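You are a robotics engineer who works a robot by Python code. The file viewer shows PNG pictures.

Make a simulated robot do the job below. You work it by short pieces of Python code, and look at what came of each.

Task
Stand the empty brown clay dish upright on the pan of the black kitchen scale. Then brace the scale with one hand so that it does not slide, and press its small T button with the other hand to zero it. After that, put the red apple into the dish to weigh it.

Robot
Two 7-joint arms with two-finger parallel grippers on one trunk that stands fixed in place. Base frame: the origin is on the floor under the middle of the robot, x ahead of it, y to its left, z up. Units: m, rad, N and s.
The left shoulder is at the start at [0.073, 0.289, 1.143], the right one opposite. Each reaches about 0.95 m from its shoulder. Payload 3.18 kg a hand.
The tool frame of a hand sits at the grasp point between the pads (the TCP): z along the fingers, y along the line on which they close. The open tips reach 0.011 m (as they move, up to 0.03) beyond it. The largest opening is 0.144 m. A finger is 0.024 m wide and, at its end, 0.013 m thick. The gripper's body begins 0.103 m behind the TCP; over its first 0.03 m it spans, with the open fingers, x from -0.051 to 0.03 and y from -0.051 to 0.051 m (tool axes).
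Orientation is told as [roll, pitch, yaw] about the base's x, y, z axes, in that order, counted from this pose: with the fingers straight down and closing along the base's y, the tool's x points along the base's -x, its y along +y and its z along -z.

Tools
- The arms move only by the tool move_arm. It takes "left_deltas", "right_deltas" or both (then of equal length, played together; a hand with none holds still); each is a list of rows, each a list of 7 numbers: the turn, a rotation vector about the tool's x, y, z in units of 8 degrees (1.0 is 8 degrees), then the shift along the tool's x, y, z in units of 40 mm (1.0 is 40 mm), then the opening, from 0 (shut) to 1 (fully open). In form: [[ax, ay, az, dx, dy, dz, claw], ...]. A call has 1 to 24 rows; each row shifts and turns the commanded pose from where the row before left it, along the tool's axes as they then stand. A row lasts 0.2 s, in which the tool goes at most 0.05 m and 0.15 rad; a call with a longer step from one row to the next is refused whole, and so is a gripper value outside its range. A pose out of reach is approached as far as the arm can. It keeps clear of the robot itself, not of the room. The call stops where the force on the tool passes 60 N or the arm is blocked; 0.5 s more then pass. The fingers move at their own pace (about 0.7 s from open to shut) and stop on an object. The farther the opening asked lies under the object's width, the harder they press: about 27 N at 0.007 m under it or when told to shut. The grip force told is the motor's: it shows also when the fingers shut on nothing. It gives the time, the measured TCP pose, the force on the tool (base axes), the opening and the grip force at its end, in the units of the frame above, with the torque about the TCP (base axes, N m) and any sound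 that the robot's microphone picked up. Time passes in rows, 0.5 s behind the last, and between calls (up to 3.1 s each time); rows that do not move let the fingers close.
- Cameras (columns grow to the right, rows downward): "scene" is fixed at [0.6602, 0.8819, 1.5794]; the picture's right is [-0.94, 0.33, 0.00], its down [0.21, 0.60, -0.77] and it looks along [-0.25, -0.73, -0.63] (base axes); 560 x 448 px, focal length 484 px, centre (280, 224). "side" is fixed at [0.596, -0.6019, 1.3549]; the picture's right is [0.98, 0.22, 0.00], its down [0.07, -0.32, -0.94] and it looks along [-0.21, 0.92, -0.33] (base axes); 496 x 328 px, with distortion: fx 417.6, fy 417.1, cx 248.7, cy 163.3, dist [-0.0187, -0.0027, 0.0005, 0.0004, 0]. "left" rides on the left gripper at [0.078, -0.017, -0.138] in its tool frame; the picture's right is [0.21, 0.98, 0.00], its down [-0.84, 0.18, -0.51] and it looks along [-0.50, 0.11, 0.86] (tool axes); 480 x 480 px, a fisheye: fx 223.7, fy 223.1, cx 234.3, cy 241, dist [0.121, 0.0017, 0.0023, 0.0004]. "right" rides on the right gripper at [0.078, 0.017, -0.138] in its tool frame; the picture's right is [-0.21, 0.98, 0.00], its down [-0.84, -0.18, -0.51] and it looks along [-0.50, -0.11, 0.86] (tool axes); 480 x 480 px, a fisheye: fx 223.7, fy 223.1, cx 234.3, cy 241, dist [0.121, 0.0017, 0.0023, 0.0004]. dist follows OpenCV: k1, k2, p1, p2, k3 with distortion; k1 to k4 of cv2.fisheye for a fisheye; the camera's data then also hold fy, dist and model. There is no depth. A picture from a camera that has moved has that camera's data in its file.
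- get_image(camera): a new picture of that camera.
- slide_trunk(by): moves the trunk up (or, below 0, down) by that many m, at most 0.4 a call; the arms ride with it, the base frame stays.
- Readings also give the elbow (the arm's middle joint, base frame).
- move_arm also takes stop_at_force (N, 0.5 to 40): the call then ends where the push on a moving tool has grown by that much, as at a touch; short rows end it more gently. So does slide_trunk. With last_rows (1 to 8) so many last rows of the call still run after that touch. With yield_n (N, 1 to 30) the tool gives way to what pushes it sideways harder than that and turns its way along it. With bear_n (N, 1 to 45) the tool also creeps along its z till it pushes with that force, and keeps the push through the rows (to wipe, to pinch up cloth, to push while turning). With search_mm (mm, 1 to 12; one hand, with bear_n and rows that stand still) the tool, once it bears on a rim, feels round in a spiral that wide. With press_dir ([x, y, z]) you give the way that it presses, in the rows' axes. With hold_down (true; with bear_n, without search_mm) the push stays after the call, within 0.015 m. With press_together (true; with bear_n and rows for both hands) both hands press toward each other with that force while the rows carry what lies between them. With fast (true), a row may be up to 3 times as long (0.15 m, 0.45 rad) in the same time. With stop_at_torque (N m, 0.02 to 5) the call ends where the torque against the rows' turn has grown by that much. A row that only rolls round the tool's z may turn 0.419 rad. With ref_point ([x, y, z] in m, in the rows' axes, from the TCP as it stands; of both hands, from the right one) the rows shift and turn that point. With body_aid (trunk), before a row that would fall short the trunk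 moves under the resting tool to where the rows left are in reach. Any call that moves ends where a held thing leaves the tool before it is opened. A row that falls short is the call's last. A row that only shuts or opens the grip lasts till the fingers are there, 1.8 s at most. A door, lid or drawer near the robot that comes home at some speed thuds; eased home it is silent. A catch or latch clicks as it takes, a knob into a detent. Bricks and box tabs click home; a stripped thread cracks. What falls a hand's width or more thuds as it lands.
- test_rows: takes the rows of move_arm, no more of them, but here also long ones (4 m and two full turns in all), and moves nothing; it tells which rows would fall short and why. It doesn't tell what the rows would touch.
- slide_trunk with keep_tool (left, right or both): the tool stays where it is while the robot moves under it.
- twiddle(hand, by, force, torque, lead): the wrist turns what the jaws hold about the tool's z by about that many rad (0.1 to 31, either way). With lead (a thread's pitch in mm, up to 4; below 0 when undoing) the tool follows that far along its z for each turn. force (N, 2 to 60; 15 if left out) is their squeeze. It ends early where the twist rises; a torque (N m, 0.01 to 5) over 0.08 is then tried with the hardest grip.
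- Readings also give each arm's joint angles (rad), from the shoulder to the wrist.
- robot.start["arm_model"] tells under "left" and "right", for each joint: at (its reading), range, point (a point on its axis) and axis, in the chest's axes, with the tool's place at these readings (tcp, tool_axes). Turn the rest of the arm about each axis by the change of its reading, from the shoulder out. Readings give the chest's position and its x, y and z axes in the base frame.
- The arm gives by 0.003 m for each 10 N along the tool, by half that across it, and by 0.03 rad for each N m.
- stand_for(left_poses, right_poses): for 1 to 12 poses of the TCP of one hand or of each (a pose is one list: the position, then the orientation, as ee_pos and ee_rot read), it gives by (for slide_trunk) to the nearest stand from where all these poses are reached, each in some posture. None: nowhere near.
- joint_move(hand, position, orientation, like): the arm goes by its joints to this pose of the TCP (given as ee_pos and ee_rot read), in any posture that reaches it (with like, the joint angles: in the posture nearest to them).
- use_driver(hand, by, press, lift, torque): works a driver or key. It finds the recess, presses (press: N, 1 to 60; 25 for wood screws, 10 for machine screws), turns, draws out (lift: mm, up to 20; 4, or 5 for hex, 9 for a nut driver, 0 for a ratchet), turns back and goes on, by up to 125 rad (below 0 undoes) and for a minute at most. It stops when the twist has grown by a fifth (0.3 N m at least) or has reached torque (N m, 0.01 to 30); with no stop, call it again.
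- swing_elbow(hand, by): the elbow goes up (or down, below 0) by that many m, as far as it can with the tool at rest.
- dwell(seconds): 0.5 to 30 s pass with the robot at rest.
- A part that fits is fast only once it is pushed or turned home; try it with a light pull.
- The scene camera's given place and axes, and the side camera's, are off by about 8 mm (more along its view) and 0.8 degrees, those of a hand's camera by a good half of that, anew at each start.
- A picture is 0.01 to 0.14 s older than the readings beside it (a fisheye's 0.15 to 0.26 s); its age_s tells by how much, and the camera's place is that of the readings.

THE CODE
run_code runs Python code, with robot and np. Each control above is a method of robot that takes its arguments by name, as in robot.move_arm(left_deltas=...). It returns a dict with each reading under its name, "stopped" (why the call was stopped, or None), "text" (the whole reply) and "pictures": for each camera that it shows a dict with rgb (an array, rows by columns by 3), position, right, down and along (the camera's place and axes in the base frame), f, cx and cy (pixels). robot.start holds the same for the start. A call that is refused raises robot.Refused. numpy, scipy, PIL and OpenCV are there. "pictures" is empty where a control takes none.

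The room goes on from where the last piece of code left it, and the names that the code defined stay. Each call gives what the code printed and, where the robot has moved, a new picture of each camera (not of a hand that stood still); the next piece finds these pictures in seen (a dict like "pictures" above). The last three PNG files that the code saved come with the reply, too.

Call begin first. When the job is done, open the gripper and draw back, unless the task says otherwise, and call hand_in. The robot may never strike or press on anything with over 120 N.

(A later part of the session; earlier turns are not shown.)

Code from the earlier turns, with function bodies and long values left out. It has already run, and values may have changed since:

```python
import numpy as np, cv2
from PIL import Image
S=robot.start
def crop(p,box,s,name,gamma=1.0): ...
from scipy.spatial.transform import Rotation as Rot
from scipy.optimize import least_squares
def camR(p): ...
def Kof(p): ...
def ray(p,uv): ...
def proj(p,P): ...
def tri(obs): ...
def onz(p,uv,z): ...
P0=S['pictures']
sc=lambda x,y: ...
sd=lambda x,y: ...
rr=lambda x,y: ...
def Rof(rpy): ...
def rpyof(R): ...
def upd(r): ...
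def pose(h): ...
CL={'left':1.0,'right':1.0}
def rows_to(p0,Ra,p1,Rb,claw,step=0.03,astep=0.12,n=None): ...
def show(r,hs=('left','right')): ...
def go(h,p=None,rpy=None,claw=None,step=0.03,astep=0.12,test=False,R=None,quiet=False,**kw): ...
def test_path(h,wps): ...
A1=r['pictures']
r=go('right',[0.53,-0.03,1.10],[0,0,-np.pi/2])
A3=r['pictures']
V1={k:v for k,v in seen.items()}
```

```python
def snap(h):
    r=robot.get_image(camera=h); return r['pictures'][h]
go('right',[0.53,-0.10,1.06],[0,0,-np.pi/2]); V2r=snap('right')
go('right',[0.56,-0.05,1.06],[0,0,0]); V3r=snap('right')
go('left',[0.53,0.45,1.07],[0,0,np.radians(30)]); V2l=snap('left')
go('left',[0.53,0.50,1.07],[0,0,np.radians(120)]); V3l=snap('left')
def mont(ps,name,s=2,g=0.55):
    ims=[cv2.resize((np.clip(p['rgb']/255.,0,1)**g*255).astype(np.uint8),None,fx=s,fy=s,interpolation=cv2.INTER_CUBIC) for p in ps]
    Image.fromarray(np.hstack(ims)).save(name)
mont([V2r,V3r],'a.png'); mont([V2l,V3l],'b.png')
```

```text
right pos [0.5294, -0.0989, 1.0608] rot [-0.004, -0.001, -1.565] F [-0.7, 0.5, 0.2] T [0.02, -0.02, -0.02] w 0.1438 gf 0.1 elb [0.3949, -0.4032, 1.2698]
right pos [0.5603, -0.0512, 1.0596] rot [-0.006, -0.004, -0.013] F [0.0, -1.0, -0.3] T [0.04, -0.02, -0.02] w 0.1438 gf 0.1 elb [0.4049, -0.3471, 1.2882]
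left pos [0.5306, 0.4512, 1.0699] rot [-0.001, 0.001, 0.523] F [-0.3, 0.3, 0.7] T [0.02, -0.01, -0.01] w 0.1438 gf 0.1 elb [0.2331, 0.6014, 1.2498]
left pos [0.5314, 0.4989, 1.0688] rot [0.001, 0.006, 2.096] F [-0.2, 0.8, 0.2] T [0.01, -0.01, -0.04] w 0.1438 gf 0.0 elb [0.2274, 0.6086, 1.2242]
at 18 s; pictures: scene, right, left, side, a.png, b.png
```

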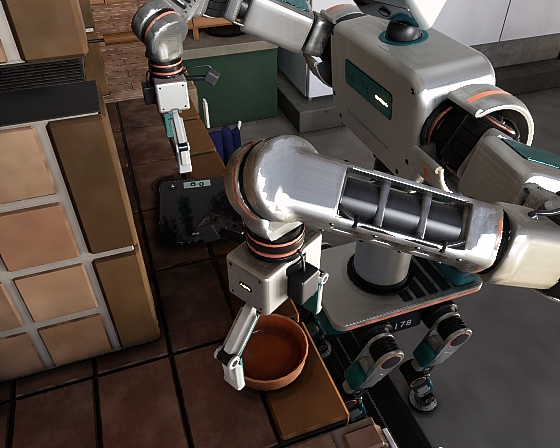

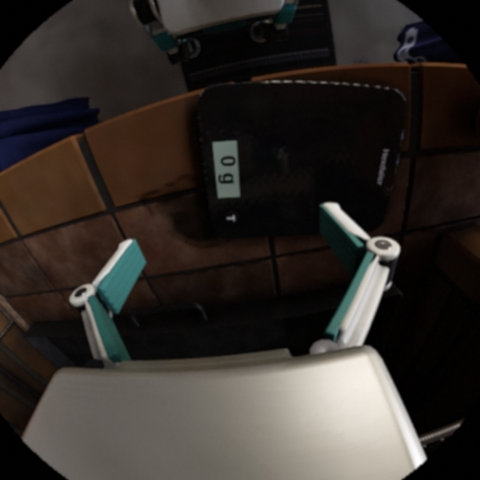

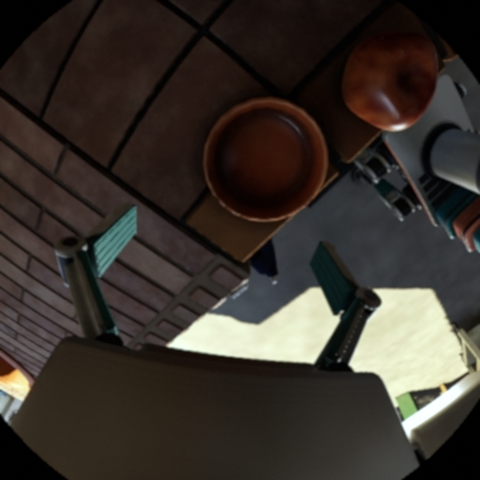

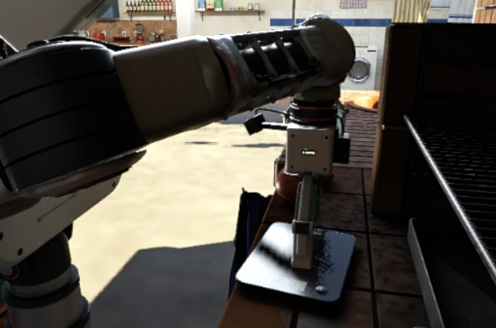

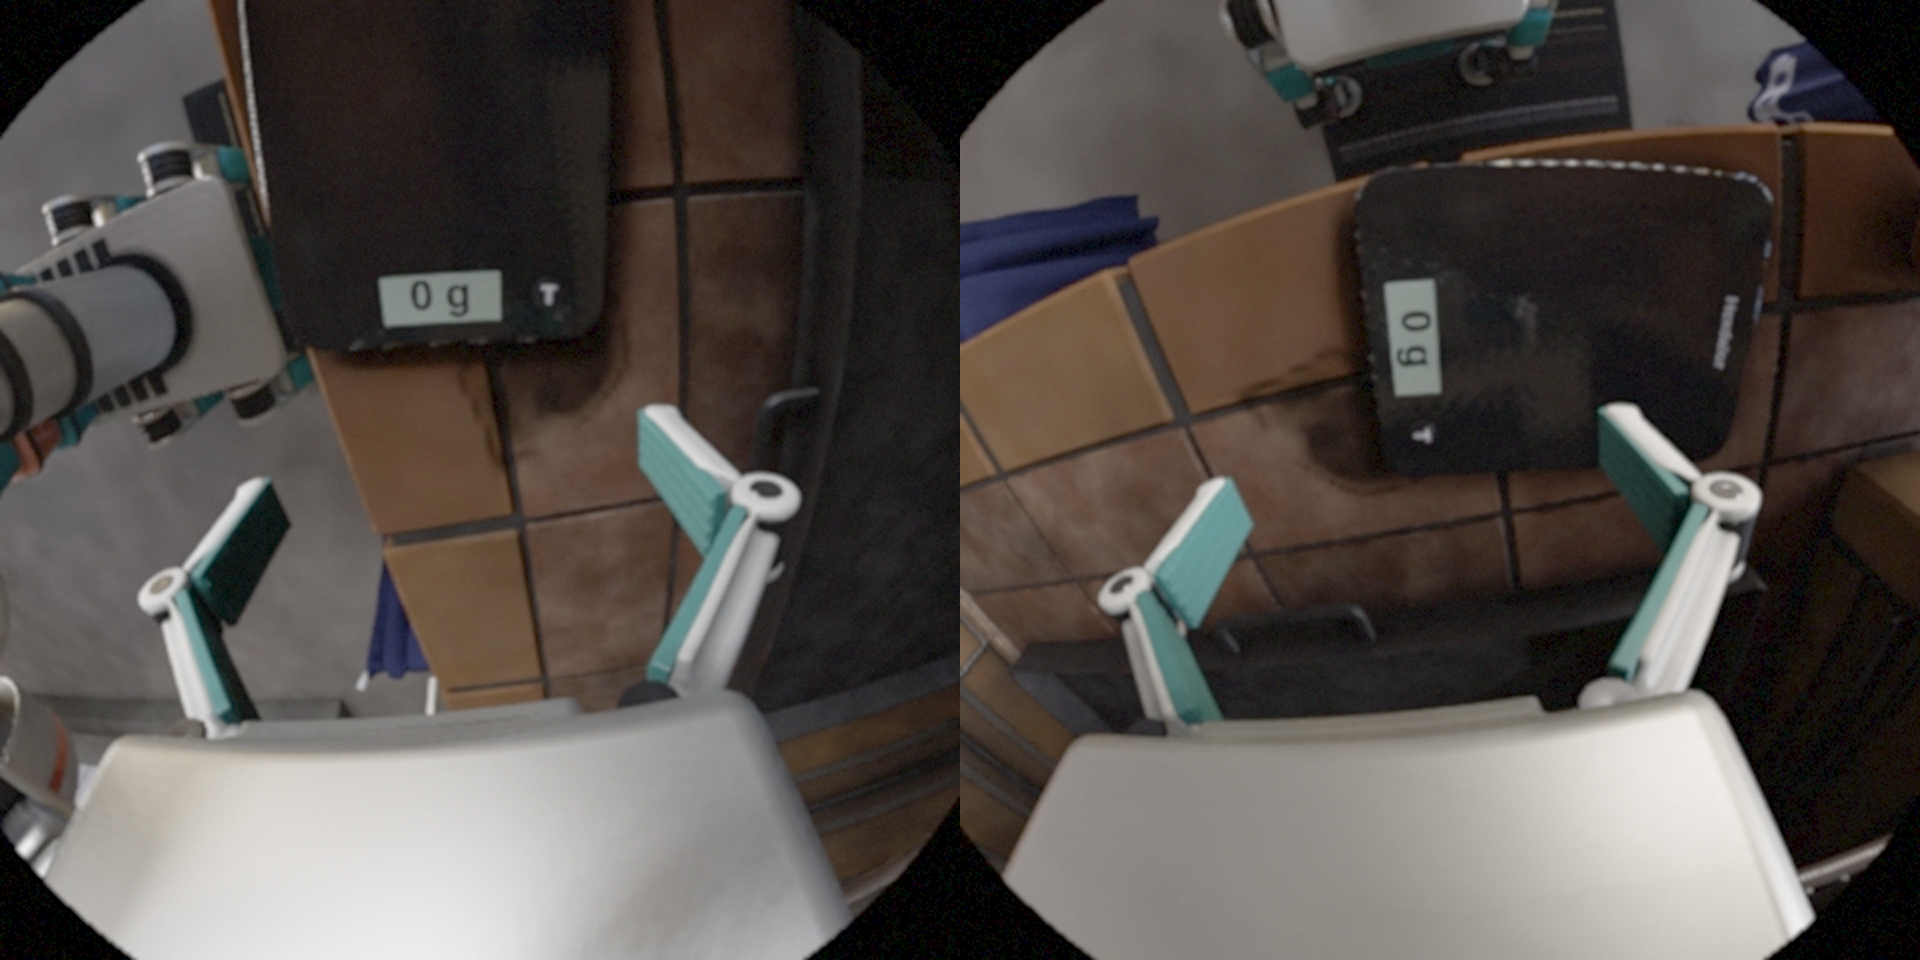

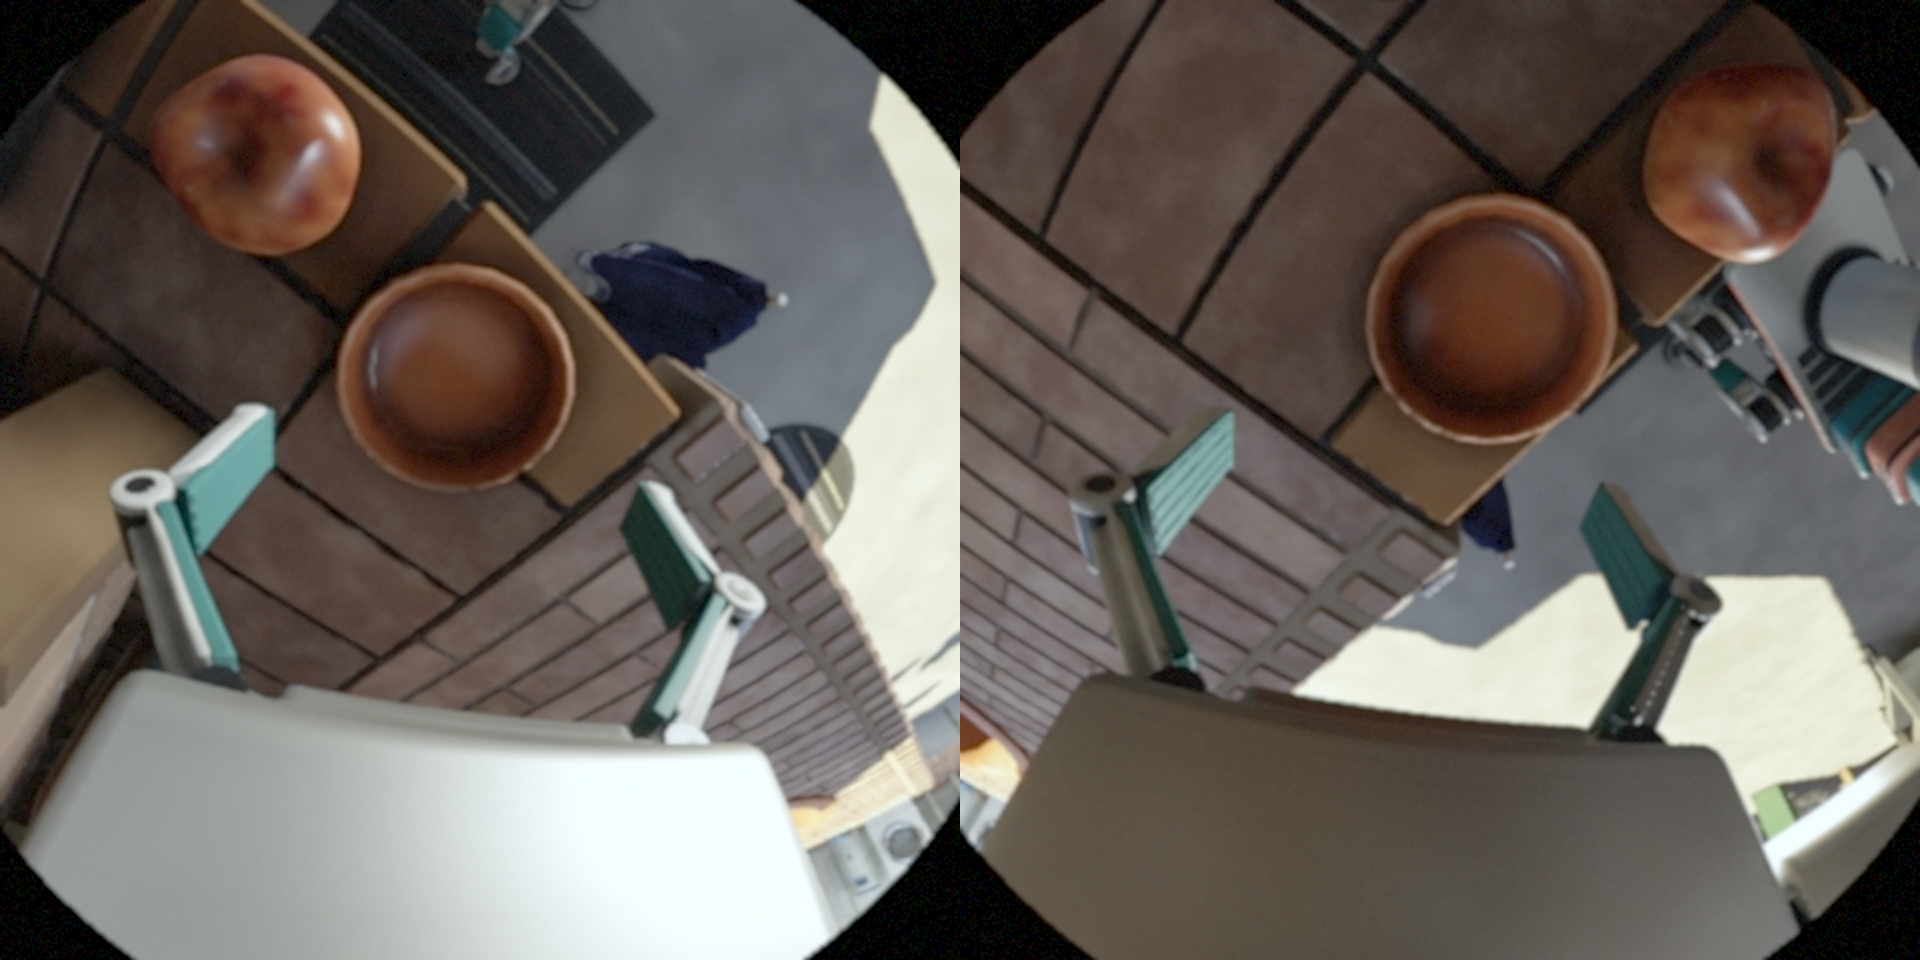

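```python
def cc(x0,y0,s): return lambda x,y:(x0+(x+.5)/s-.5,y0+(y+.5)/s-.5)
h2=cc(0,0,2)
OBS=[]
def add(cam,p,f,d):
    for k,v in d.items(): OBS.append((cam,p,k,np.array(f(*v))))
add('right',V1['right'],cc(130,10,5),dict(T=(718,935),TL=(383,898),TR=(628,887),BR=(630,987),BL=(392,998),logo=(465,185)))
add('right',V2r,h2,dict(T=(549,293),TL=(379,277),TR=(501,269),BR=(502,320),BL=(385,327),A=(520,522),B=(680,190)))
add('right',V3r,h2,dict(T=(462,435),TL=(476,279),TR=(482,393),BR=(433,397),BL=(424,282),logo=(765,332),A=(222,420),B=(547,513),C=(827,306),D=(808,465)))
add('right',P0['right'],rr,dict(T=(190,453),TL=(212,300),TR=(215,413),BR=(160,416),BL=(157,303),C=(608,310)))
add('scene',P0['scene'],sc,dict(T=(170,146),TL=(325,143),TR=(217,155),BR=(213,127),BL=(321,118),logo=(293,329),C=(330,432),D=(90,487),E=(165,820),B=(32,250)))
add('scene',P0['scene'],h2,dict(G=(698,843),J=(608,648)))
add('side',P0['side'],sd,dict(T=(553,742),TR=(487,711),BR=(474,756),logo=(512,463),C=(512,435),D=(787,465),B=(812,765),E=(767,268)))
add('left',V1['left'],cc(160,0,4),dict(F=(235,520),G=(408,1062),H=(155,1025),I=(565,585),J=(548,628)))
add('left',V2l,h2,dict(C=(108,128),D=(45,285),G=(678,413),H=(567,515),I=(465,190),J=(487,204),K=(462,598)))
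add('left',V3l,h2,dict(E=(407,60),K=(217,340),H=(362,447),G=(487,523),I=(693,325),J=(675,347),F=(578,197)))
add('left',P0['left'],cc(80,190,4),dict(logo=(316,402),C=(418,398),D=(403,518)))
cams=['scene','side','left','right']
def fix(p,x):
    q=dict(p);R=camR(p);U,_,Vt=np.linalg.svd(R);R=U@Vt
    q['position']=p['position']+R@x[:3]
    R=R@Rot.from_rotvec(x[3:]).as_matrix()
    q['right'],q['down'],q['along']=R.T
    return q
# tool-frame cams from start readings
def toolcam(h):
    p=P0[h];t=np.array(S[h+'_ee_pos']);R=Rof(S[h+'_ee_rot']);q=dict(p)
    q['position']=R.T@(p['position']-t)
    for k in('right','down','along'):q[k]=R.T@p[k]
    return q
TC={h:toolcam(h) for h in('left','right')}
FO=[('right',(0.012,0.072,0.011),h2(641,410)),('right',(-0.012,0.072,0.011),h2(639,457)),('right',(0.012,-0.072,0.011),h2(270,480)),('right',(-0.012,-0.072,0.011),h2(290,524)),
('left',(0.012,-0.072,0.011),h2(275,410)),('left',(-0.012,-0.072,0.011),h2(276,460)),('left',(0.012,0.072,0.011),h2(641,484)),('left',(-0.012,0.072,0.011),h2(620,528))]
for h,P,uv in FO: print(h,P,proj(TC[h],P)-uv)
names=sorted({o[2] for o in OBS})
def BA(wf):
    X0=np.concatenate([np.zeros(24)]+[tri([(o[1],o[3]) for o in OBS if o[2]==n])[0] for n in names])
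    def res(X):
        cx={c:X[6*i:6*i+6] for i,c in enumerate(cams)};pt={n:X[24+3*i:27+3*i] for i,n in enumerate(names)}
        r=[(proj(fix(p,cx[c]),pt[n])-uv)/(0.6 if len(n)>1 or n=='T' else 1.0) for c,p,n,uv in OBS]
        r+=[wf*(proj(fix(TC[h],cx[h]),P)-uv) for h,P,uv in FO]
        for c in cams:
            s=1 if c in('scene','side') else 0.55
            r.append(cx[c]/(s*np.array([.006,.006,.01,.01,.01,.01])))
        return np.concatenate(r)
    o=least_squares(res,X0,loss='soft_l1',x_scale=0.01)
    X=o.x;cx={c:X[6*i:6*i+6] for i,c in enumerate(cams)};pt={n:X[24+3*i:27+3*i] for i,n in enumerate(names)}
    print('rms',np.sqrt(np.mean(o.fun**2)))
    for c in cams:print(c,cx[c])
    for n in names:print(n,pt[n])
    print([np.round(proj(fix(TC[h],cx[h]),P)-uv,1) for h,P,uv in FO])
    return cx,pt
BA(0.0)
CX,PT=BA(0.8)
```

```text
right (0.012, 0.072, 0.011) [ 8.5572 -6.5453]
right (-0.012, 0.072, 0.011) [ 9.8762 -1.038 ]
right (0.012, -0.072, 0.011) [ 6.5078 -5.122 ]
right (-0.012, -0.072, 0.011) [ 7.9938 -2.5143]
left (0.012, -0.072, 0.011) [ 5.5026 -4.0254]
left (-0.012, -0.072, 0.011) [ 4.5171 -0.5295]
left (0.012, 0.072, 0.011) [ 7.2077 -5.0972]
left (-0.012, 0.072, 0.011) [ 6.3469 -2.9443]
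rms 0.9108636435838258
scene [-0.0019 -0.0038  0.0065  0.0087  0.0051  0.0023]
side [-0.0026  0.0004 -0.0182  0.0011 -0.002  -0.0054]
left [ 0.0021 -0.0009 -0.0018  0.0002  0.001  -0.0084]
right [ 0.0018 -0.0016  0.0004 -0.0008  0.0122 -0.0025]
A [ 0.5504 -0.2118  0.9365]
B [ 0.6688 -0.0129  0.9381]
BL [ 0.4987 -0.0563  0.9608]
BR [ 0.5599 -0.0661  0.9611]
C [0.5513 0.1835 0.9428]
D [0.6659 0.1843 0.9434]
E [0.6666 0.3902 0.9522]
F [0.555  0.3791 0.9358]
G [0.4479 0.5718 0.9379]
H [0.5523 0.5725 0.9474]
I [0.4501 0.3761 0.9367]
J [0.4471 0.3909 0.9371]
K [0.6659 0.5795 0.9437]
T [ 0.5851 -0.0555  0.9625]
TL [ 0.5027 -0.0303  0.9605]
TR [ 0.5635 -0.0395  0.9603]
logo [0.5566 0.1256 0.9611]
[array([ 3.7, -4.4]), array([5., 1.]), array([ 1.3, -3.6]), array([ 2.9, -1. ]), array([ 3.9, -3.1]), array([ 2.8, -0. ]), array([ 3.7, -3.2]), array([ 2.9, -1.4])]
rms 1.0462544739970834
scene [-0.0009 -0.004   0.0057  0.0072  0.0045  0.0019]
side [-0.002   0.0009 -0.0199  0.0005 -0.0034 -0.0062]
left [ 0.0051 -0.0024 -0.0008 -0.0007 -0.0036 -0.0128]
right [ 0.0029 -0.0023  0.0006 -0.0014  0.0098 -0.0051]
A [ 0.5509 -0.213   0.9342]
B [ 0.6693 -0.0124  0.9365]
BL [ 0.4987 -0.0562  0.959 ]
BR [ 0.5602 -0.0659  0.9595]
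C [0.551  0.1839 0.9414]
D [0.6658 0.1847 0.9423]
E [0.6666 0.3889 0.9491]
F [0.5542 0.3783 0.9345]
G [0.4468 0.572  0.935 ]
H [0.5508 0.5719 0.9467]
I [0.4483 0.3755 0.9333]
J [0.4457 0.3904 0.9331]
K [0.6646 0.5776 0.9443]
T [ 0.5855 -0.0553  0.9609]
TL [ 0.5027 -0.0301  0.9589]
TR [ 0.5638 -0.0392  0.9587]
logo [0.5565 0.1263 0.9597]
[array([ 3.1, -3.4]), array([4.4, 2. ]), array([ 0.4, -3. ]), array([ 2.1, -0.5]), array([ 0.7, -1.8]), array([-0.2,  1.2]), array([ 1.7, -1.1]), array([0.8, 0.7])]
at 18 s; pictures: none, as the robot has not moved
```

```python
F_=lambda c,p:fix(p,CX[c])
rim=[]
f=cc(160,0,4)
for uv in [(270,546),(55,750),(484,760),(270,953),(120,600),(425,603),(110,890),(420,895)]: rim.append((F_('left',V1['left']),f(*uv)))
for uv in [(455,263),(338,378),(576,378),(457,491),(372,295),(540,297),(372,460),(540,460)]: rim.append((F_('left',V2l),h2(*uv)))
for uv in [(532,194),(407,320),(657,320),(532,444),(445,229),(620,232),(443,407),(620,407)]: rim.append((F_('left',V3l),h2(*uv)))
for uv in [(545,651),(374,800),(714,780),(545,929)]: rim.append((F_('scene',P0['scene']),sc(*uv)))
for uv in [(497,105),(623,150),(540,190)]: rim.append((F_('side',P0['side']),sd(*uv)))
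def rres(x): return [np.linalg.norm(onz(p,uv,x[2])[:2]-x[:2])-x[3] for p,uv in rim]
o=least_squares(rres,[0.53,0.445,0.97,0.06],loss='soft_l1',f_scale=0.001);print(o.x,np.round(o.fun*1000,1));DISH=o.x
# apple silhouettes -> sphere
ap=[]
for uv in [(500,57),(311,260),(674,270),(510,453),(370,120),(630,150),(370,400),(630,405)]: ap.append((F_('left',V1['left']),f(*uv)))
for uv in [(262,55),(150,150),(360,155),(268,256),(185,85),(335,85),(185,220),(335,222)]: ap.append((F_('left',V2l),h2(*uv)))
for uv in [(800,64),(684,170),(876,130),(795,263),(712,90),(860,210),(715,232)]: ap.append((F_('left',V3l),h2(*uv)))
for uv in [(480,392),(393,505),(601,495),(497,615)]: ap.append((F_('scene',P0['scene']),sc(*uv)))
for uv in [(412,132),(329,220),(517,230),(430,314)]: ap.append((F_('side',P0['side']),sd(*uv)))
def ares(x): return [np.linalg.norm(np.cross(ray(p,uv),x[:3]-p['position']))-x[3] for p,uv in ap]
o=least_squares(ares,[0.5,0.3,0.98,0.04]);print(o.x,np.round(o.fun*1000,1));APP=o.x
# scale outline
g=cc(130,10,5)
for uv in [(75,230),(125,560),(195,960),(300,1030),(700,1020),(830,950),(855,500),(858,200),(750,88),(430,95),(215,118)]: print(uv,onz(F_('right',V1['right']),g(*uv),0.959))
# dish bottom near edge in scene
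print(onz(F_('scene',P0['scene']),sc(548,962),0.937))
```

```text
[0.5276 0.4438 0.9806 0.0641] [-0.3 -1.2  1.9  0.1 -0.7  2.6  0.7  1.   0.3 -0.6 -0.  -0.6  0.4  0.1
  1.2 -0.2  0.5  2.1 -3.4 -1.1  2.7 -3.1  0.1 -2.4  0.1 -0.2 -0.7 -2.
  2.8 -3.9  3.1]
[0.5019 0.3004 0.9864 0.0455] [ 3.4 -2.8  0.2  0.1 -0.8 -1.5 -2.9  3.5  0.3  3.2  0.1 -1.8  0.3  2.2
 -1.7 -1.6  2.3  4.1 -2.6 -0.9  6.4 -6.9 -0.2  1.6 -0.6 -0.9  3.5  1.3
  2.2 -4.3 -5.2]
(75, 230) [0.4727 0.1397 0.959 ]
(125, 560) [0.4633 0.0653 0.959 ]
(195, 960) [ 0.4491 -0.0352  0.959 ]
(300, 1030) [ 0.471  -0.0609  0.959 ]
(700, 1020) [ 0.5776 -0.0797  0.959 ]
(830, 950) [ 0.6145 -0.0662  0.959 ]
(855, 500) [0.6316 0.0442 0.959 ]
(858, 200) [0.6413 0.1097 0.959 ]
(750, 88) [0.6217 0.1365 0.959 ]
(430, 95) [0.5546 0.1469 0.959 ]
(215, 118) [0.5089 0.1539 0.959 ]
[0.5422 0.4892 0.937 ]
at 18 s; pictures: none, as the robot has not moved
```

```python
go('right',[0.50,-0.20,1.13],[0,0,-np.pi/2])
go('left',[0.5276,0.444,1.05],[0,0,np.pi/2])
go('left',[0.5276,0.444,1.005],[0,0,np.pi/2],step=0.015)
go('left',[0.5276,0.444,1.005],[0,0,np.pi/2],step=0.015)
V4l=snap('left')
def overlay(p,pts,name,box=None,s=3,g=0.6):
    im=(np.clip(p['rgb']/255.,0,1)**g*255).astype(np.uint8)
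    if box is None: box=(0,0,im.shape[1],im.shape[0])
    x0,y0,x1,y1=box
    im=cv2.resize(im[y0:y1,x0:x1],None,fx=s,fy=s,interpolation=cv2.INTER_CUBIC)
    for P in pts:
        u,v=proj(p,P); cv2.circle(im,(int(round((u-x0+.5)*s-.5)),int(round((v-y0+.5)*s-.5))),2,(0,255,0),-1)
    Image.fromarray(im).save(name)
circ=lambda c,r,n=24:[np.array(c[:3])+r*np.array([np.cos(a),np.sin(a),0]) for a in np.linspace(0,2*np.pi,n,endpoint=False)]
overlay(F_('left',V4l),circ(DISH,DISH[3]),'a.png',(90,90,400,360),4)
```

```text
right pos [0.5, -0.2011, 1.1288] rot [0.001, 0.006, -1.57] F [0.2, 0.0, 0.1] T [0.04, -0.02, 0.0] w 0.144 gf 0.0 elb [0.3333, -0.4867, 1.305]
left pos [0.5262, 0.4436, 1.0519] rot [-0.003, -0.006, 1.573] F [-0.1, 0.1, -0.2] T [0.01, 0.0, 0.02] w 0.1438 gf 0.2 elb [0.2393, 0.6027, 1.2263]
left pos [0.5279, 0.4431, 1.0057] rot [0.002, 0.002, 1.566] F [-0.4, 0.7, 0.1] T [-0.01, 0.02, 0.0] w 0.1438 gf 0.1 elb [0.236, 0.6089, 1.2043]
left pos [0.5272, 0.444, 1.0037] rot [0.003, 0.002, 1.573] F [-0.9, -0.4, 0.4] T [0.0, 0.01, -0.01] w 0.1438 gf 0.0 elb [0.2339, 0.6107, 1.2014]
at 25 s; pictures: scene, right, left, side, a.png
```

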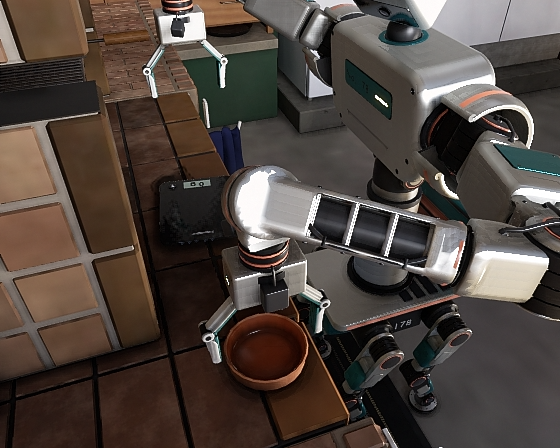

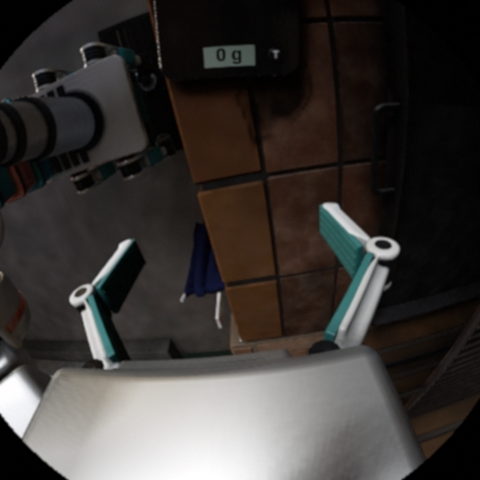

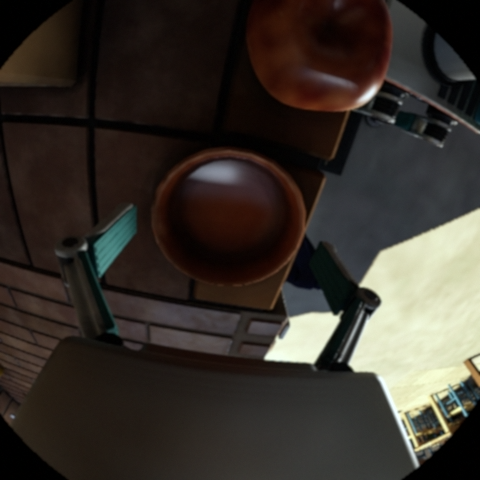

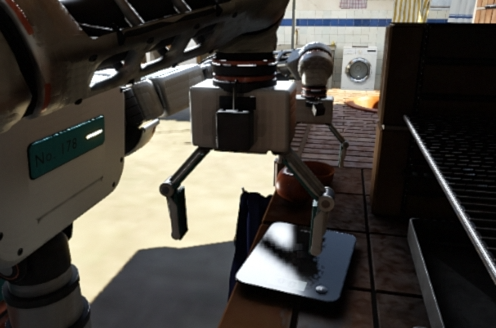

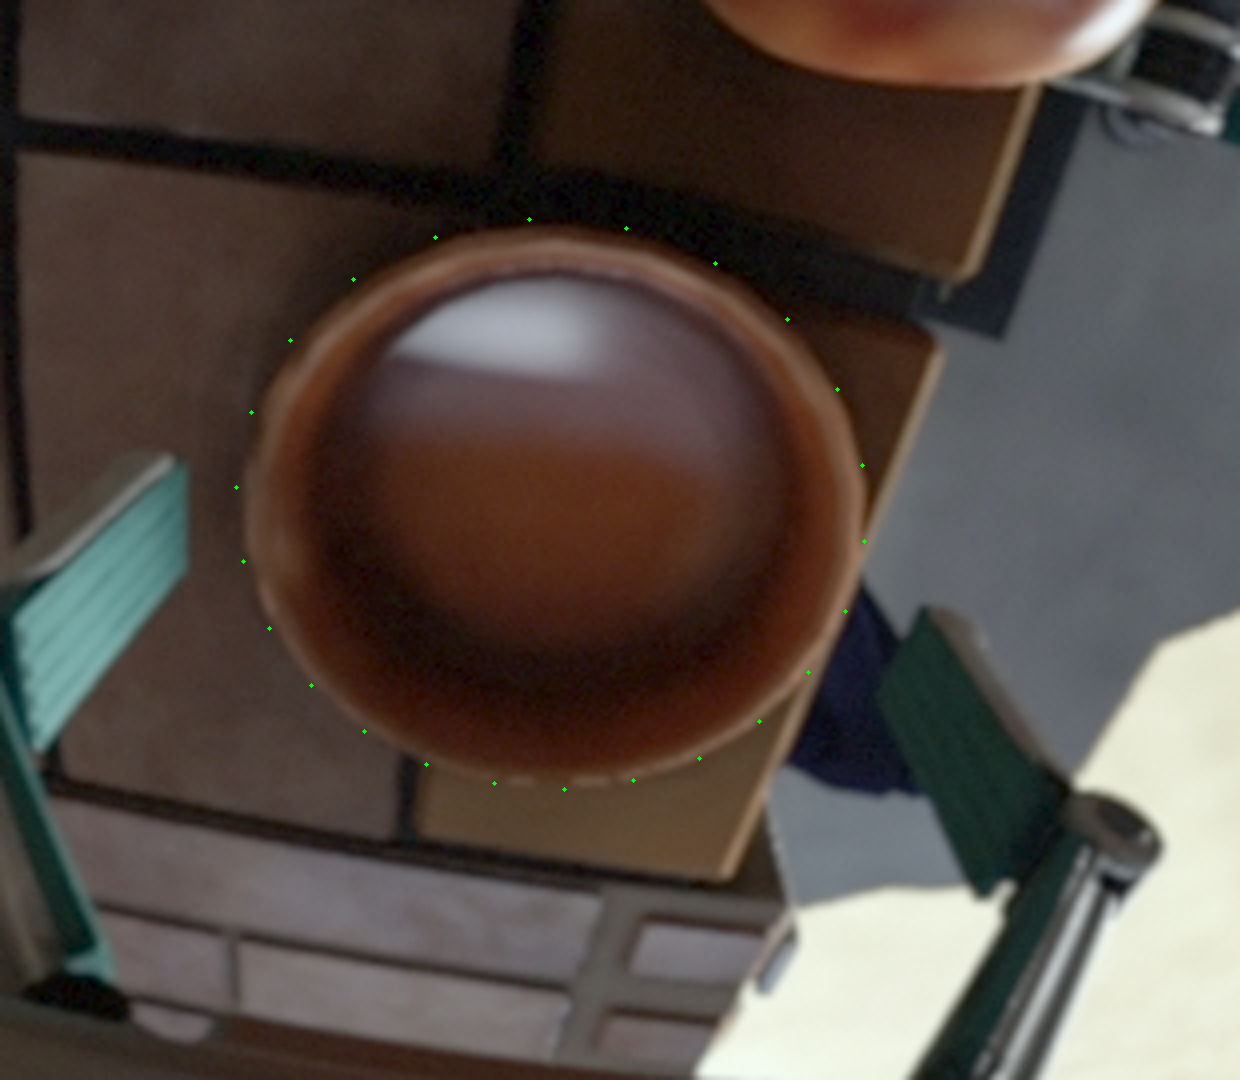

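```python
r=go('left',[0.527,0.444,0.965],[0,0,np.pi/2],step=0.008,stop_at_force=4)
V5l=snap('left')
overlay(F_('left',V5l),circ([0.527,0.444,0.977],0.0635),'a.png',(70,90,400,360),4)
crop(snap('scene'),(180,280,360,420),5,'b.png',0.7)
```

```text
left pos [0.527, 0.4444, 0.9633] rot [0.003, 0.002, 1.573] F [0.3, 0.4, -0.7] T [0.0, -0.01, -0.02] w 0.1438 gf 0.0 elb [0.2357, 0.6134, 1.1863]
at 27 s; pictures: scene, left, side, a.png, b.png
```

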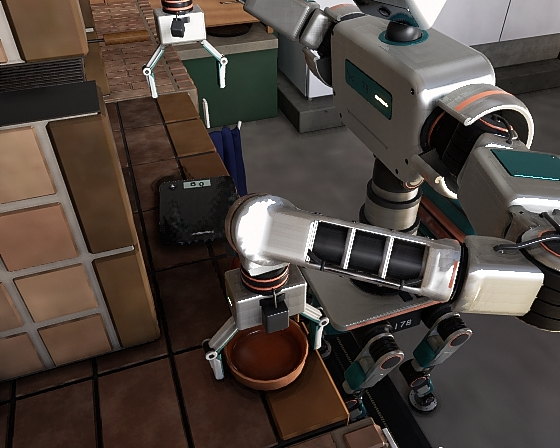

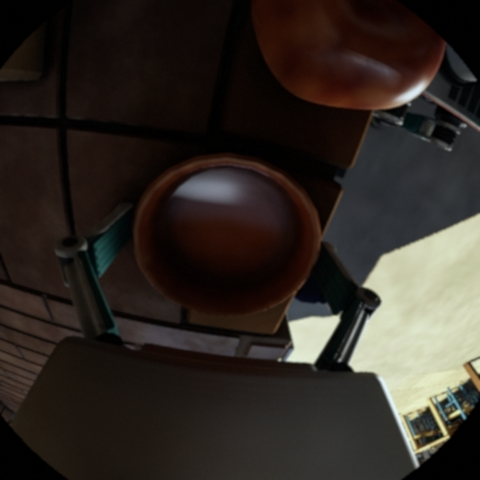

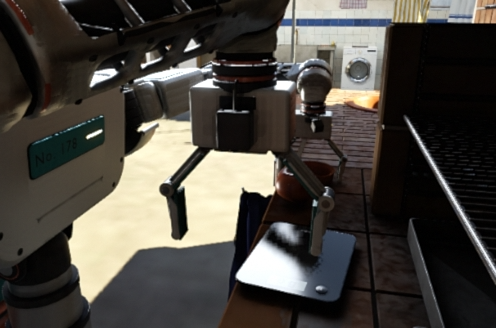

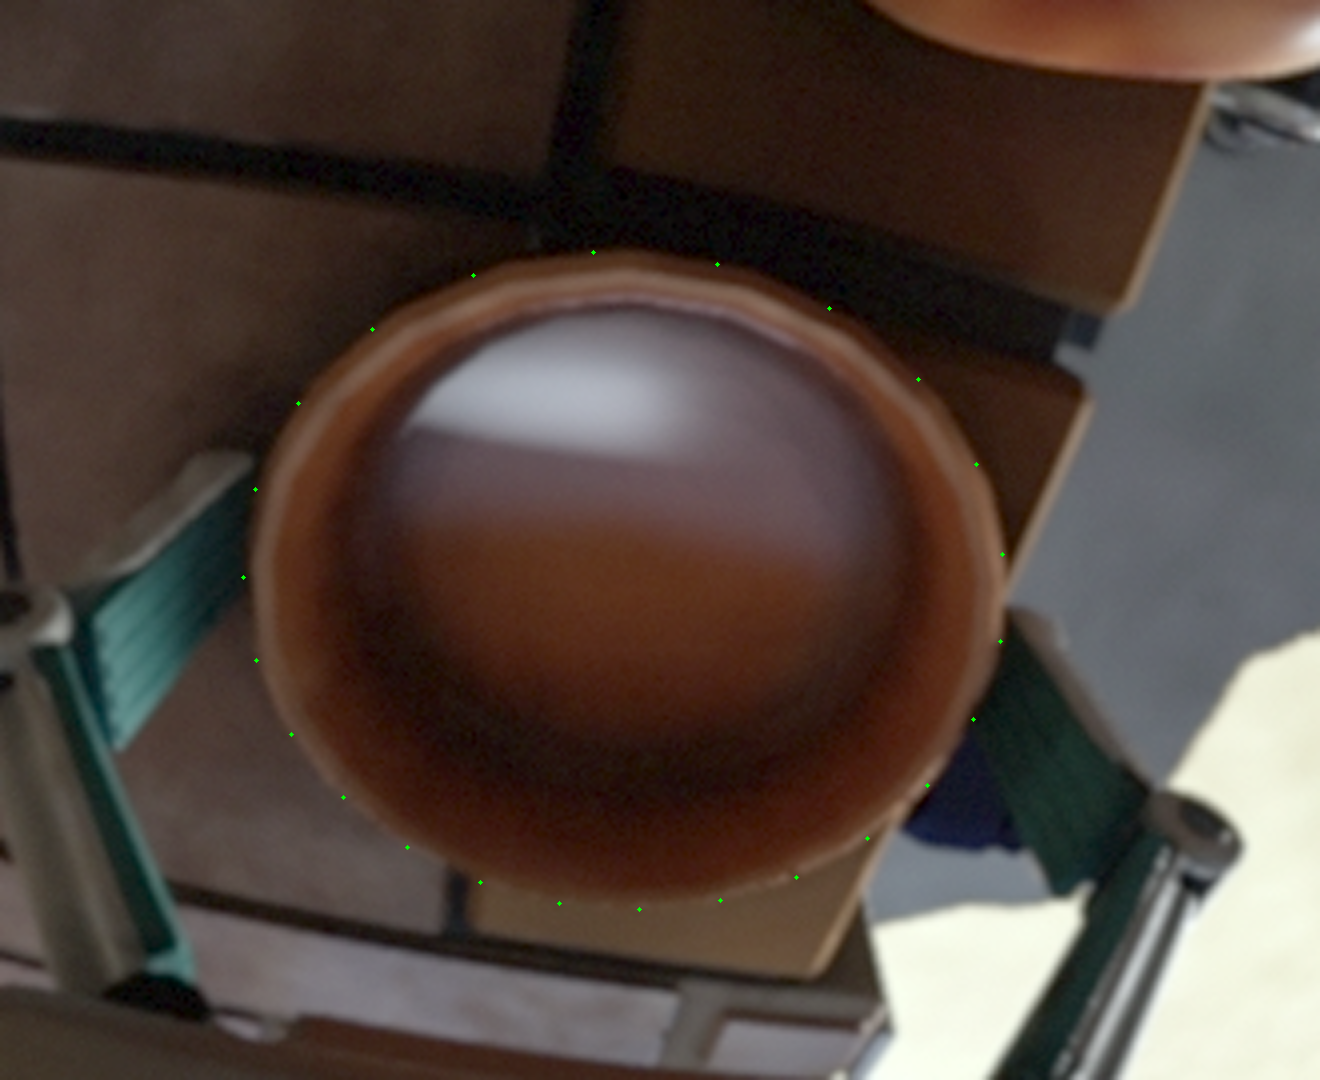

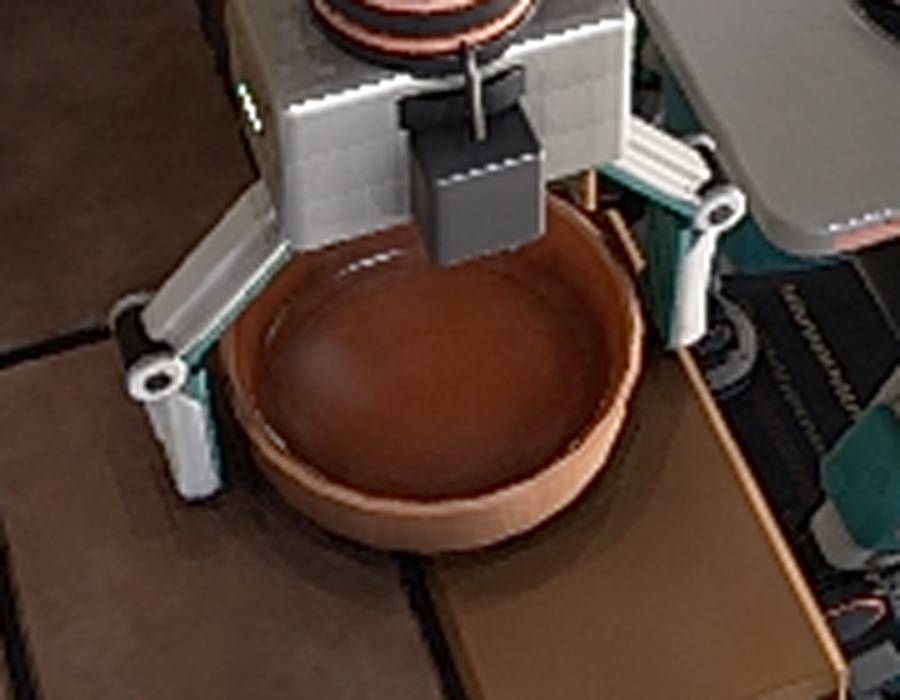

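```python
def grip(h,w,n=3):
    CL[h]=float(np.clip(w/0.144,0,1))
    r=upd(robot.move_arm(**{h+'_deltas':[[0,0,0,0,0,0,CL[h]]]*n})); show(r,(h,)); return r
def dwell(t=1.0,hs=('left','right')):
    r=upd(robot.dwell(seconds=t)); show(r,hs); return r
dwell(1.5,('left',))
for w in (0.132,0.127,0.122,0.117,0.112):
    r=grip('left',w)
    if r['left_grip_force']>14: break
```

```text
left pos [0.5268, 0.4445, 0.9632] rot [0.003, 0.002, 1.573] F [0.7, -0.7, -0.2] T [-0.02, -0.01, -0.01] w 0.1438 gf 0.0 elb [0.2346, 0.6116, 1.1909]
left pos [0.5268, 0.4444, 0.9633] rot [-0.001, -0.004, 1.574] F [-0.7, -0.2, -0.1] T [0.0, -0.01, 0.0] w 0.1318 gf 0.0 elb [0.2333, 0.6139, 1.187]
left pos [0.5269, 0.4444, 0.9633] rot [-0.001, -0.004, 1.574] F [0.4, -0.1, 0.5] T [0.02, -0.02, 0.0] w 0.1272 gf 0.3 elb [0.2333, 0.6139, 1.187]
left pos [0.5268, 0.4443, 0.9635] rot [0.0, -0.004, 1.574] F [-1.2, 0.1, 0.4] T [-0.07, -0.06, 0.01] w 0.1268 gf 15.4 elb [0.2333, 0.6139, 1.187]
at 32 s; pictures: scene, left, side
```

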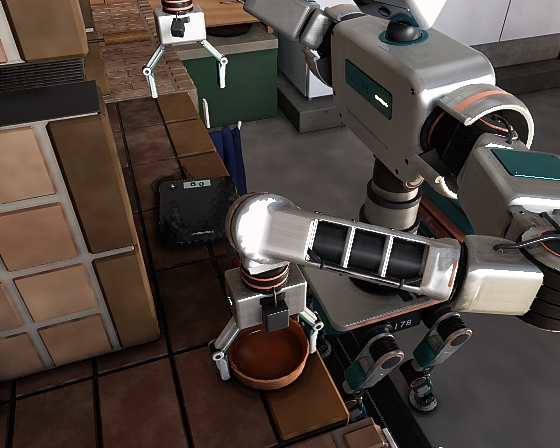

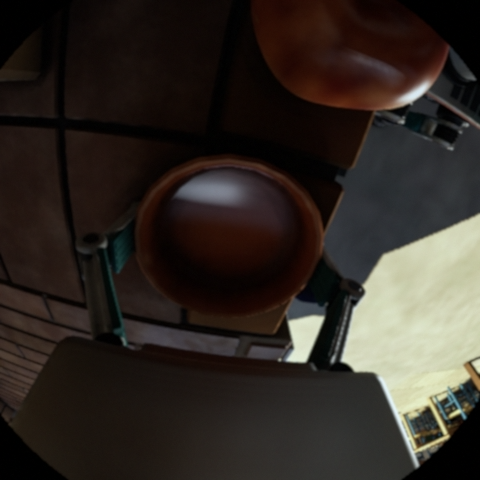

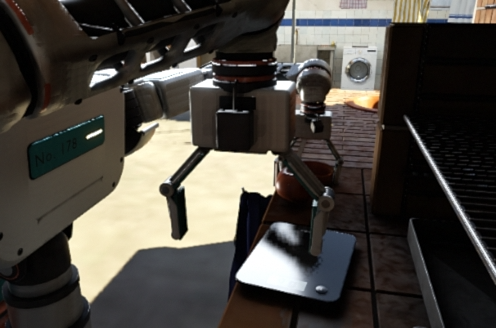

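```python
go('left',[0.5268,0.4444,0.985],[0,0,np.pi/2],step=0.006)
dwell(1.5,('left',))
crop(snap('scene'),(180,260,360,420),5,'b.png',0.7)
```

```text
left pos [0.5269, 0.4457, 0.9863] rot [0.0, 0.003, 1.569] F [-0.2, -0.6, -0.3] T [0.0, 0.01, -0.02] w 0.1281 gf 0.1 elb [0.2343, 0.6129, 1.1966]
left pos [0.5268, 0.4454, 0.9864] rot [0.0, 0.003, 1.569] F [0.9, 0.4, 0.5] T [-0.01, 0.0, 0.02] w 0.1281 gf 17.9 elb [0.2343, 0.6129, 1.1966]
at 34 s; pictures: scene, left, side, b.png
```

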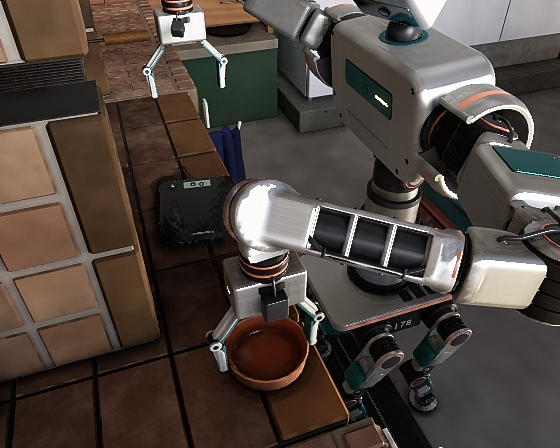

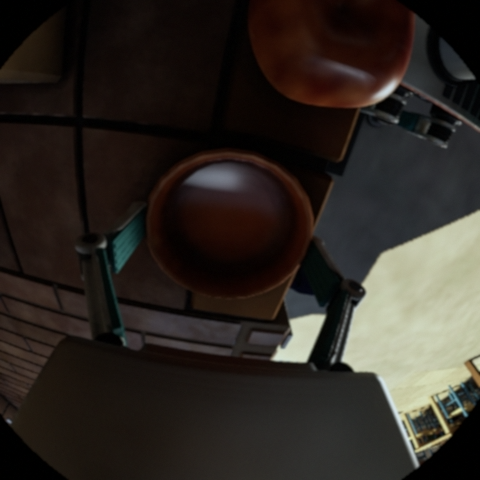

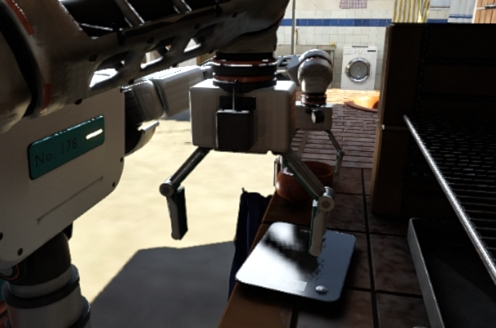

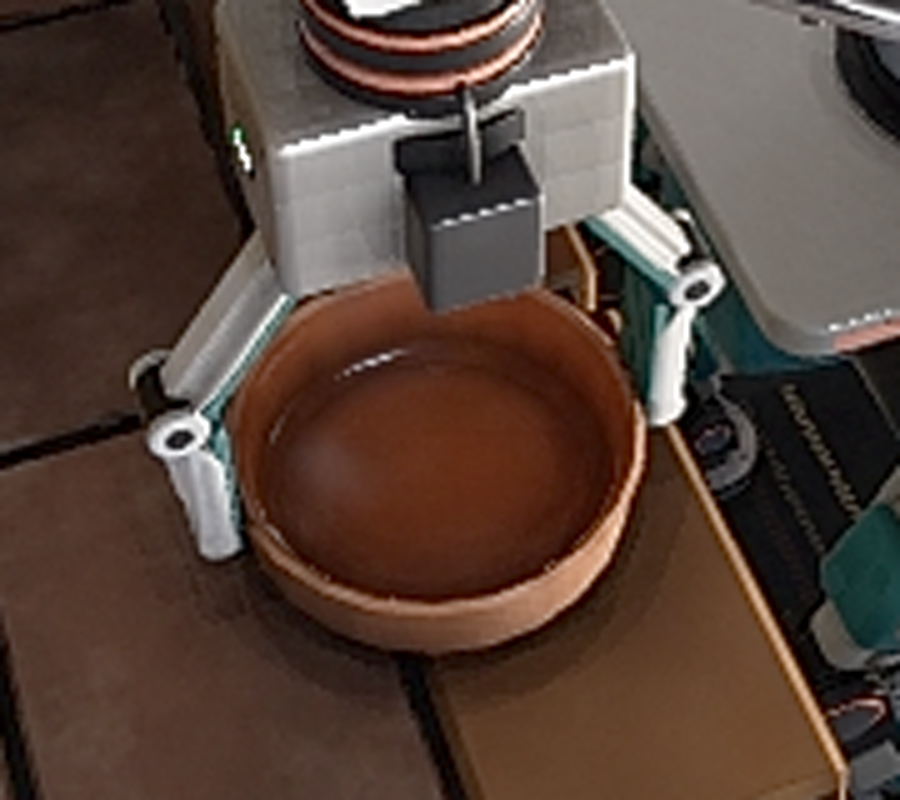

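```python
grip('left',0.144)
go('left',[0.5265,0.444,0.965],[0,0,np.pi/2],step=0.008,stop_at_force=4)
grip('left',0.132)
r=grip('left',0.110,5)
print(r['text'])
dwell(1.0,('left',))
grip('left',0.110,1)
dwell(0.5,('left',))
```

```text
left pos [0.5268, 0.4455, 0.9864] rot [0.0, 0.003, 1.569] F [0.2, -0.2, -0.6] T [-0.01, -0.02, 0.01] w 0.144 gf 0.1 elb [0.2343, 0.6129, 1.1966]
left pos [0.5276, 0.4454, 0.9642] rot [0.001, -0.004, 1.569] F [0.5, 0.0, 0.1] T [0.01, -0.02, 0.03] w 0.144 gf 0.0 elb [0.2347, 0.6116, 1.1875]
left pos [0.5277, 0.4454, 0.9643] rot [0.001, -0.006, 1.569] F [-0.5, 0.0, -0.6] T [0.01, 0.0, 0.02] w 0.132 gf 0.1 elb [0.2347, 0.6116, 1.1875]
left pos [0.5278, 0.4455, 0.9646] rot [-0.001, -0.005, 1.566] F [1.1, 0.5, 1.8] T [0.04, 0.02, 0.0] w 0.1267 gf 26.5 elb [0.2347, 0.6116, 1.1875]
clock: 39.3
left_ee_pos: [0.5278, 0.4455, 0.9646]
left_ee_rot: [-0.001, -0.005, 1.566]
left_wrist_force: [1.1, 0.5, 1.8]
left_mean force: [0.15, 0.04, 0.55]
left_ft_torque: [0.04, 0.02, 0.0]
left_grip_width: 0.1267
left_grip_force: 26.5
left_joint angles: [1.957, 1.175, -1.73, 1.796, -2.121, 2.019, -1.627]
left_elbow: [0.2347, 0.6116, 1.1875]
right_ee_pos: [0.4999, -0.2008, 1.1288]
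right_ee_rot: [0.001, 0.006, -1.564]
right_wrist_force: [-1.2, 0.5, 0.3]
right_mean force: [0.24, 0.21, 0.1]
right_ft_torque: [-0.03, 0.0, 0.02]
right_grip_width: 0.1436
right_grip_force: 0.1
right_joint angles: [2.227, 0.656, -1.635, 1.754, -1.85, 2.178, -1.21]
right_elbow: [0.3349, -0.4864, 1.3048]
left joints allow a turn about the tool's z of: [1.396, -5.061]
trunk travel left (down, up): [-0.225, 0.144]
chest position: [0.0523, -0.0003, 1.1476]
chest axes: [[0.9943, 0.0, -0.1064], [0.0, 1.0, 0.0], [0.1064, 0.0, 0.9943]]
left pos [0.5278, 0.4455, 0.9646] rot [-0.001, -0.005, 1.569] F [0.7, -0.5, 0.8] T [-0.01, -0.05, -0.01] w 0.1267 gf 26.8 elb [0.2347, 0.6116, 1.1875]
left pos [0.5277, 0.4455, 0.9646] rot [-0.001, -0.005, 1.569] F [0.1, 0.7, 1.3] T [0.0, 0.02, -0.01] w 0.1267 gf 26.9 elb [0.2347, 0.6116, 1.1875]
left pos [0.5277, 0.4455, 0.9646] rot [-0.001, -0.006, 1.567] F [0.5, -0.2, 0.6] T [0.03, -0.1, -0.02] w 0.1267 gf 26.8 elb [0.2347, 0.6116, 1.1875]
at 41 s; pictures: scene, left, side
```

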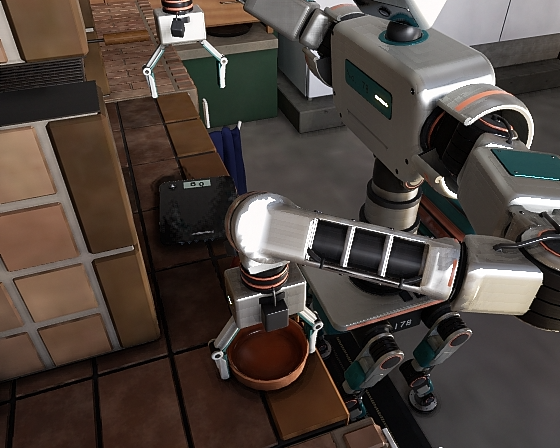

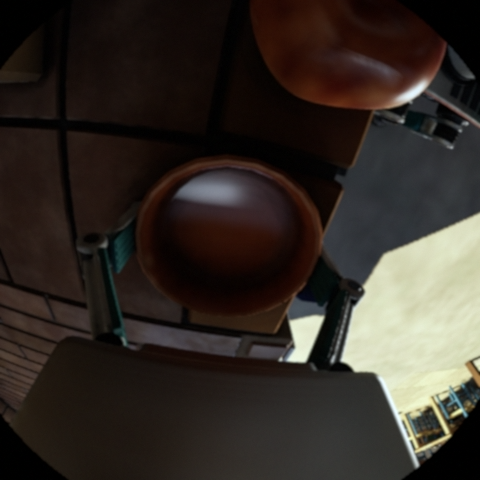

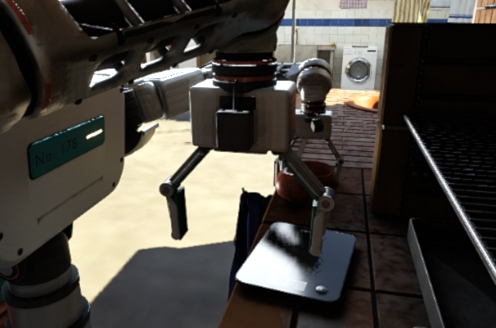

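```python
def show(r,hs=('left','right')):
    if r.get('stopped'): print('STOPPED',r['stopped'])
    for h in hs:
        if h+'_ee_pos' in r:
            print(h,'pos',r[h+'_ee_pos'],'rot',r[h+'_ee_rot'],'F',r[h+'_wrist_force'],'meanF',r.get(h+'_mean force'),'T',r[h+'_ft_torque'],'w',r[h+'_grip_width'],'gf',r[h+'_grip_force'])
    known=('clock','left_','right_','trunk travel','chest','left joints','right joints')
    for l in r['text'].split('\n'):
        if not l.startswith(known): print('>>',l)
go('left',[0.5277,0.4455,0.974],[0,0,np.pi/2],step=0.003)
dwell(1.5,('left',))
go('left',[0.5277,0.4455,0.978],[0,0,np.pi/2],step=0.002)
dwell(1.5,('left',))
crop(snap('scene'),(180,260,360,420),5,'b.png',0.7)
```

```text
left pos [0.5275, 0.4451, 0.9741] rot [-0.007, 0.006, 1.571] F [0.0, -0.3, -1.6] meanF None T [-0.03, 0.03, 0.02] w 0.1267 gf 26.5
left pos [0.5263, 0.4447, 0.9724] rot [-0.007, 0.006, 1.571] F [-0.3, -0.9, -1.2] meanF [-0.11, 0.06, -1.72] T [-0.02, -0.01, -0.02] w 0.1267 gf 27.1
left pos [0.5285, 0.4459, 0.9795] rot [0.002, 0.003, 1.569] F [0.4, 0.3, -1.1] meanF None T [0.0, 0.03, 0.0] w 0.1267 gf 27.0
left pos [0.5286, 0.4458, 0.9794] rot [0.002, 0.003, 1.569] F [-0.1, -1.1, -2.3] meanF [0.04, 0.12, -1.65] T [0.02, 0.01, 0.0] w 0.1267 gf 26.7
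at 46 s; pictures: scene, left, side, b.png
```

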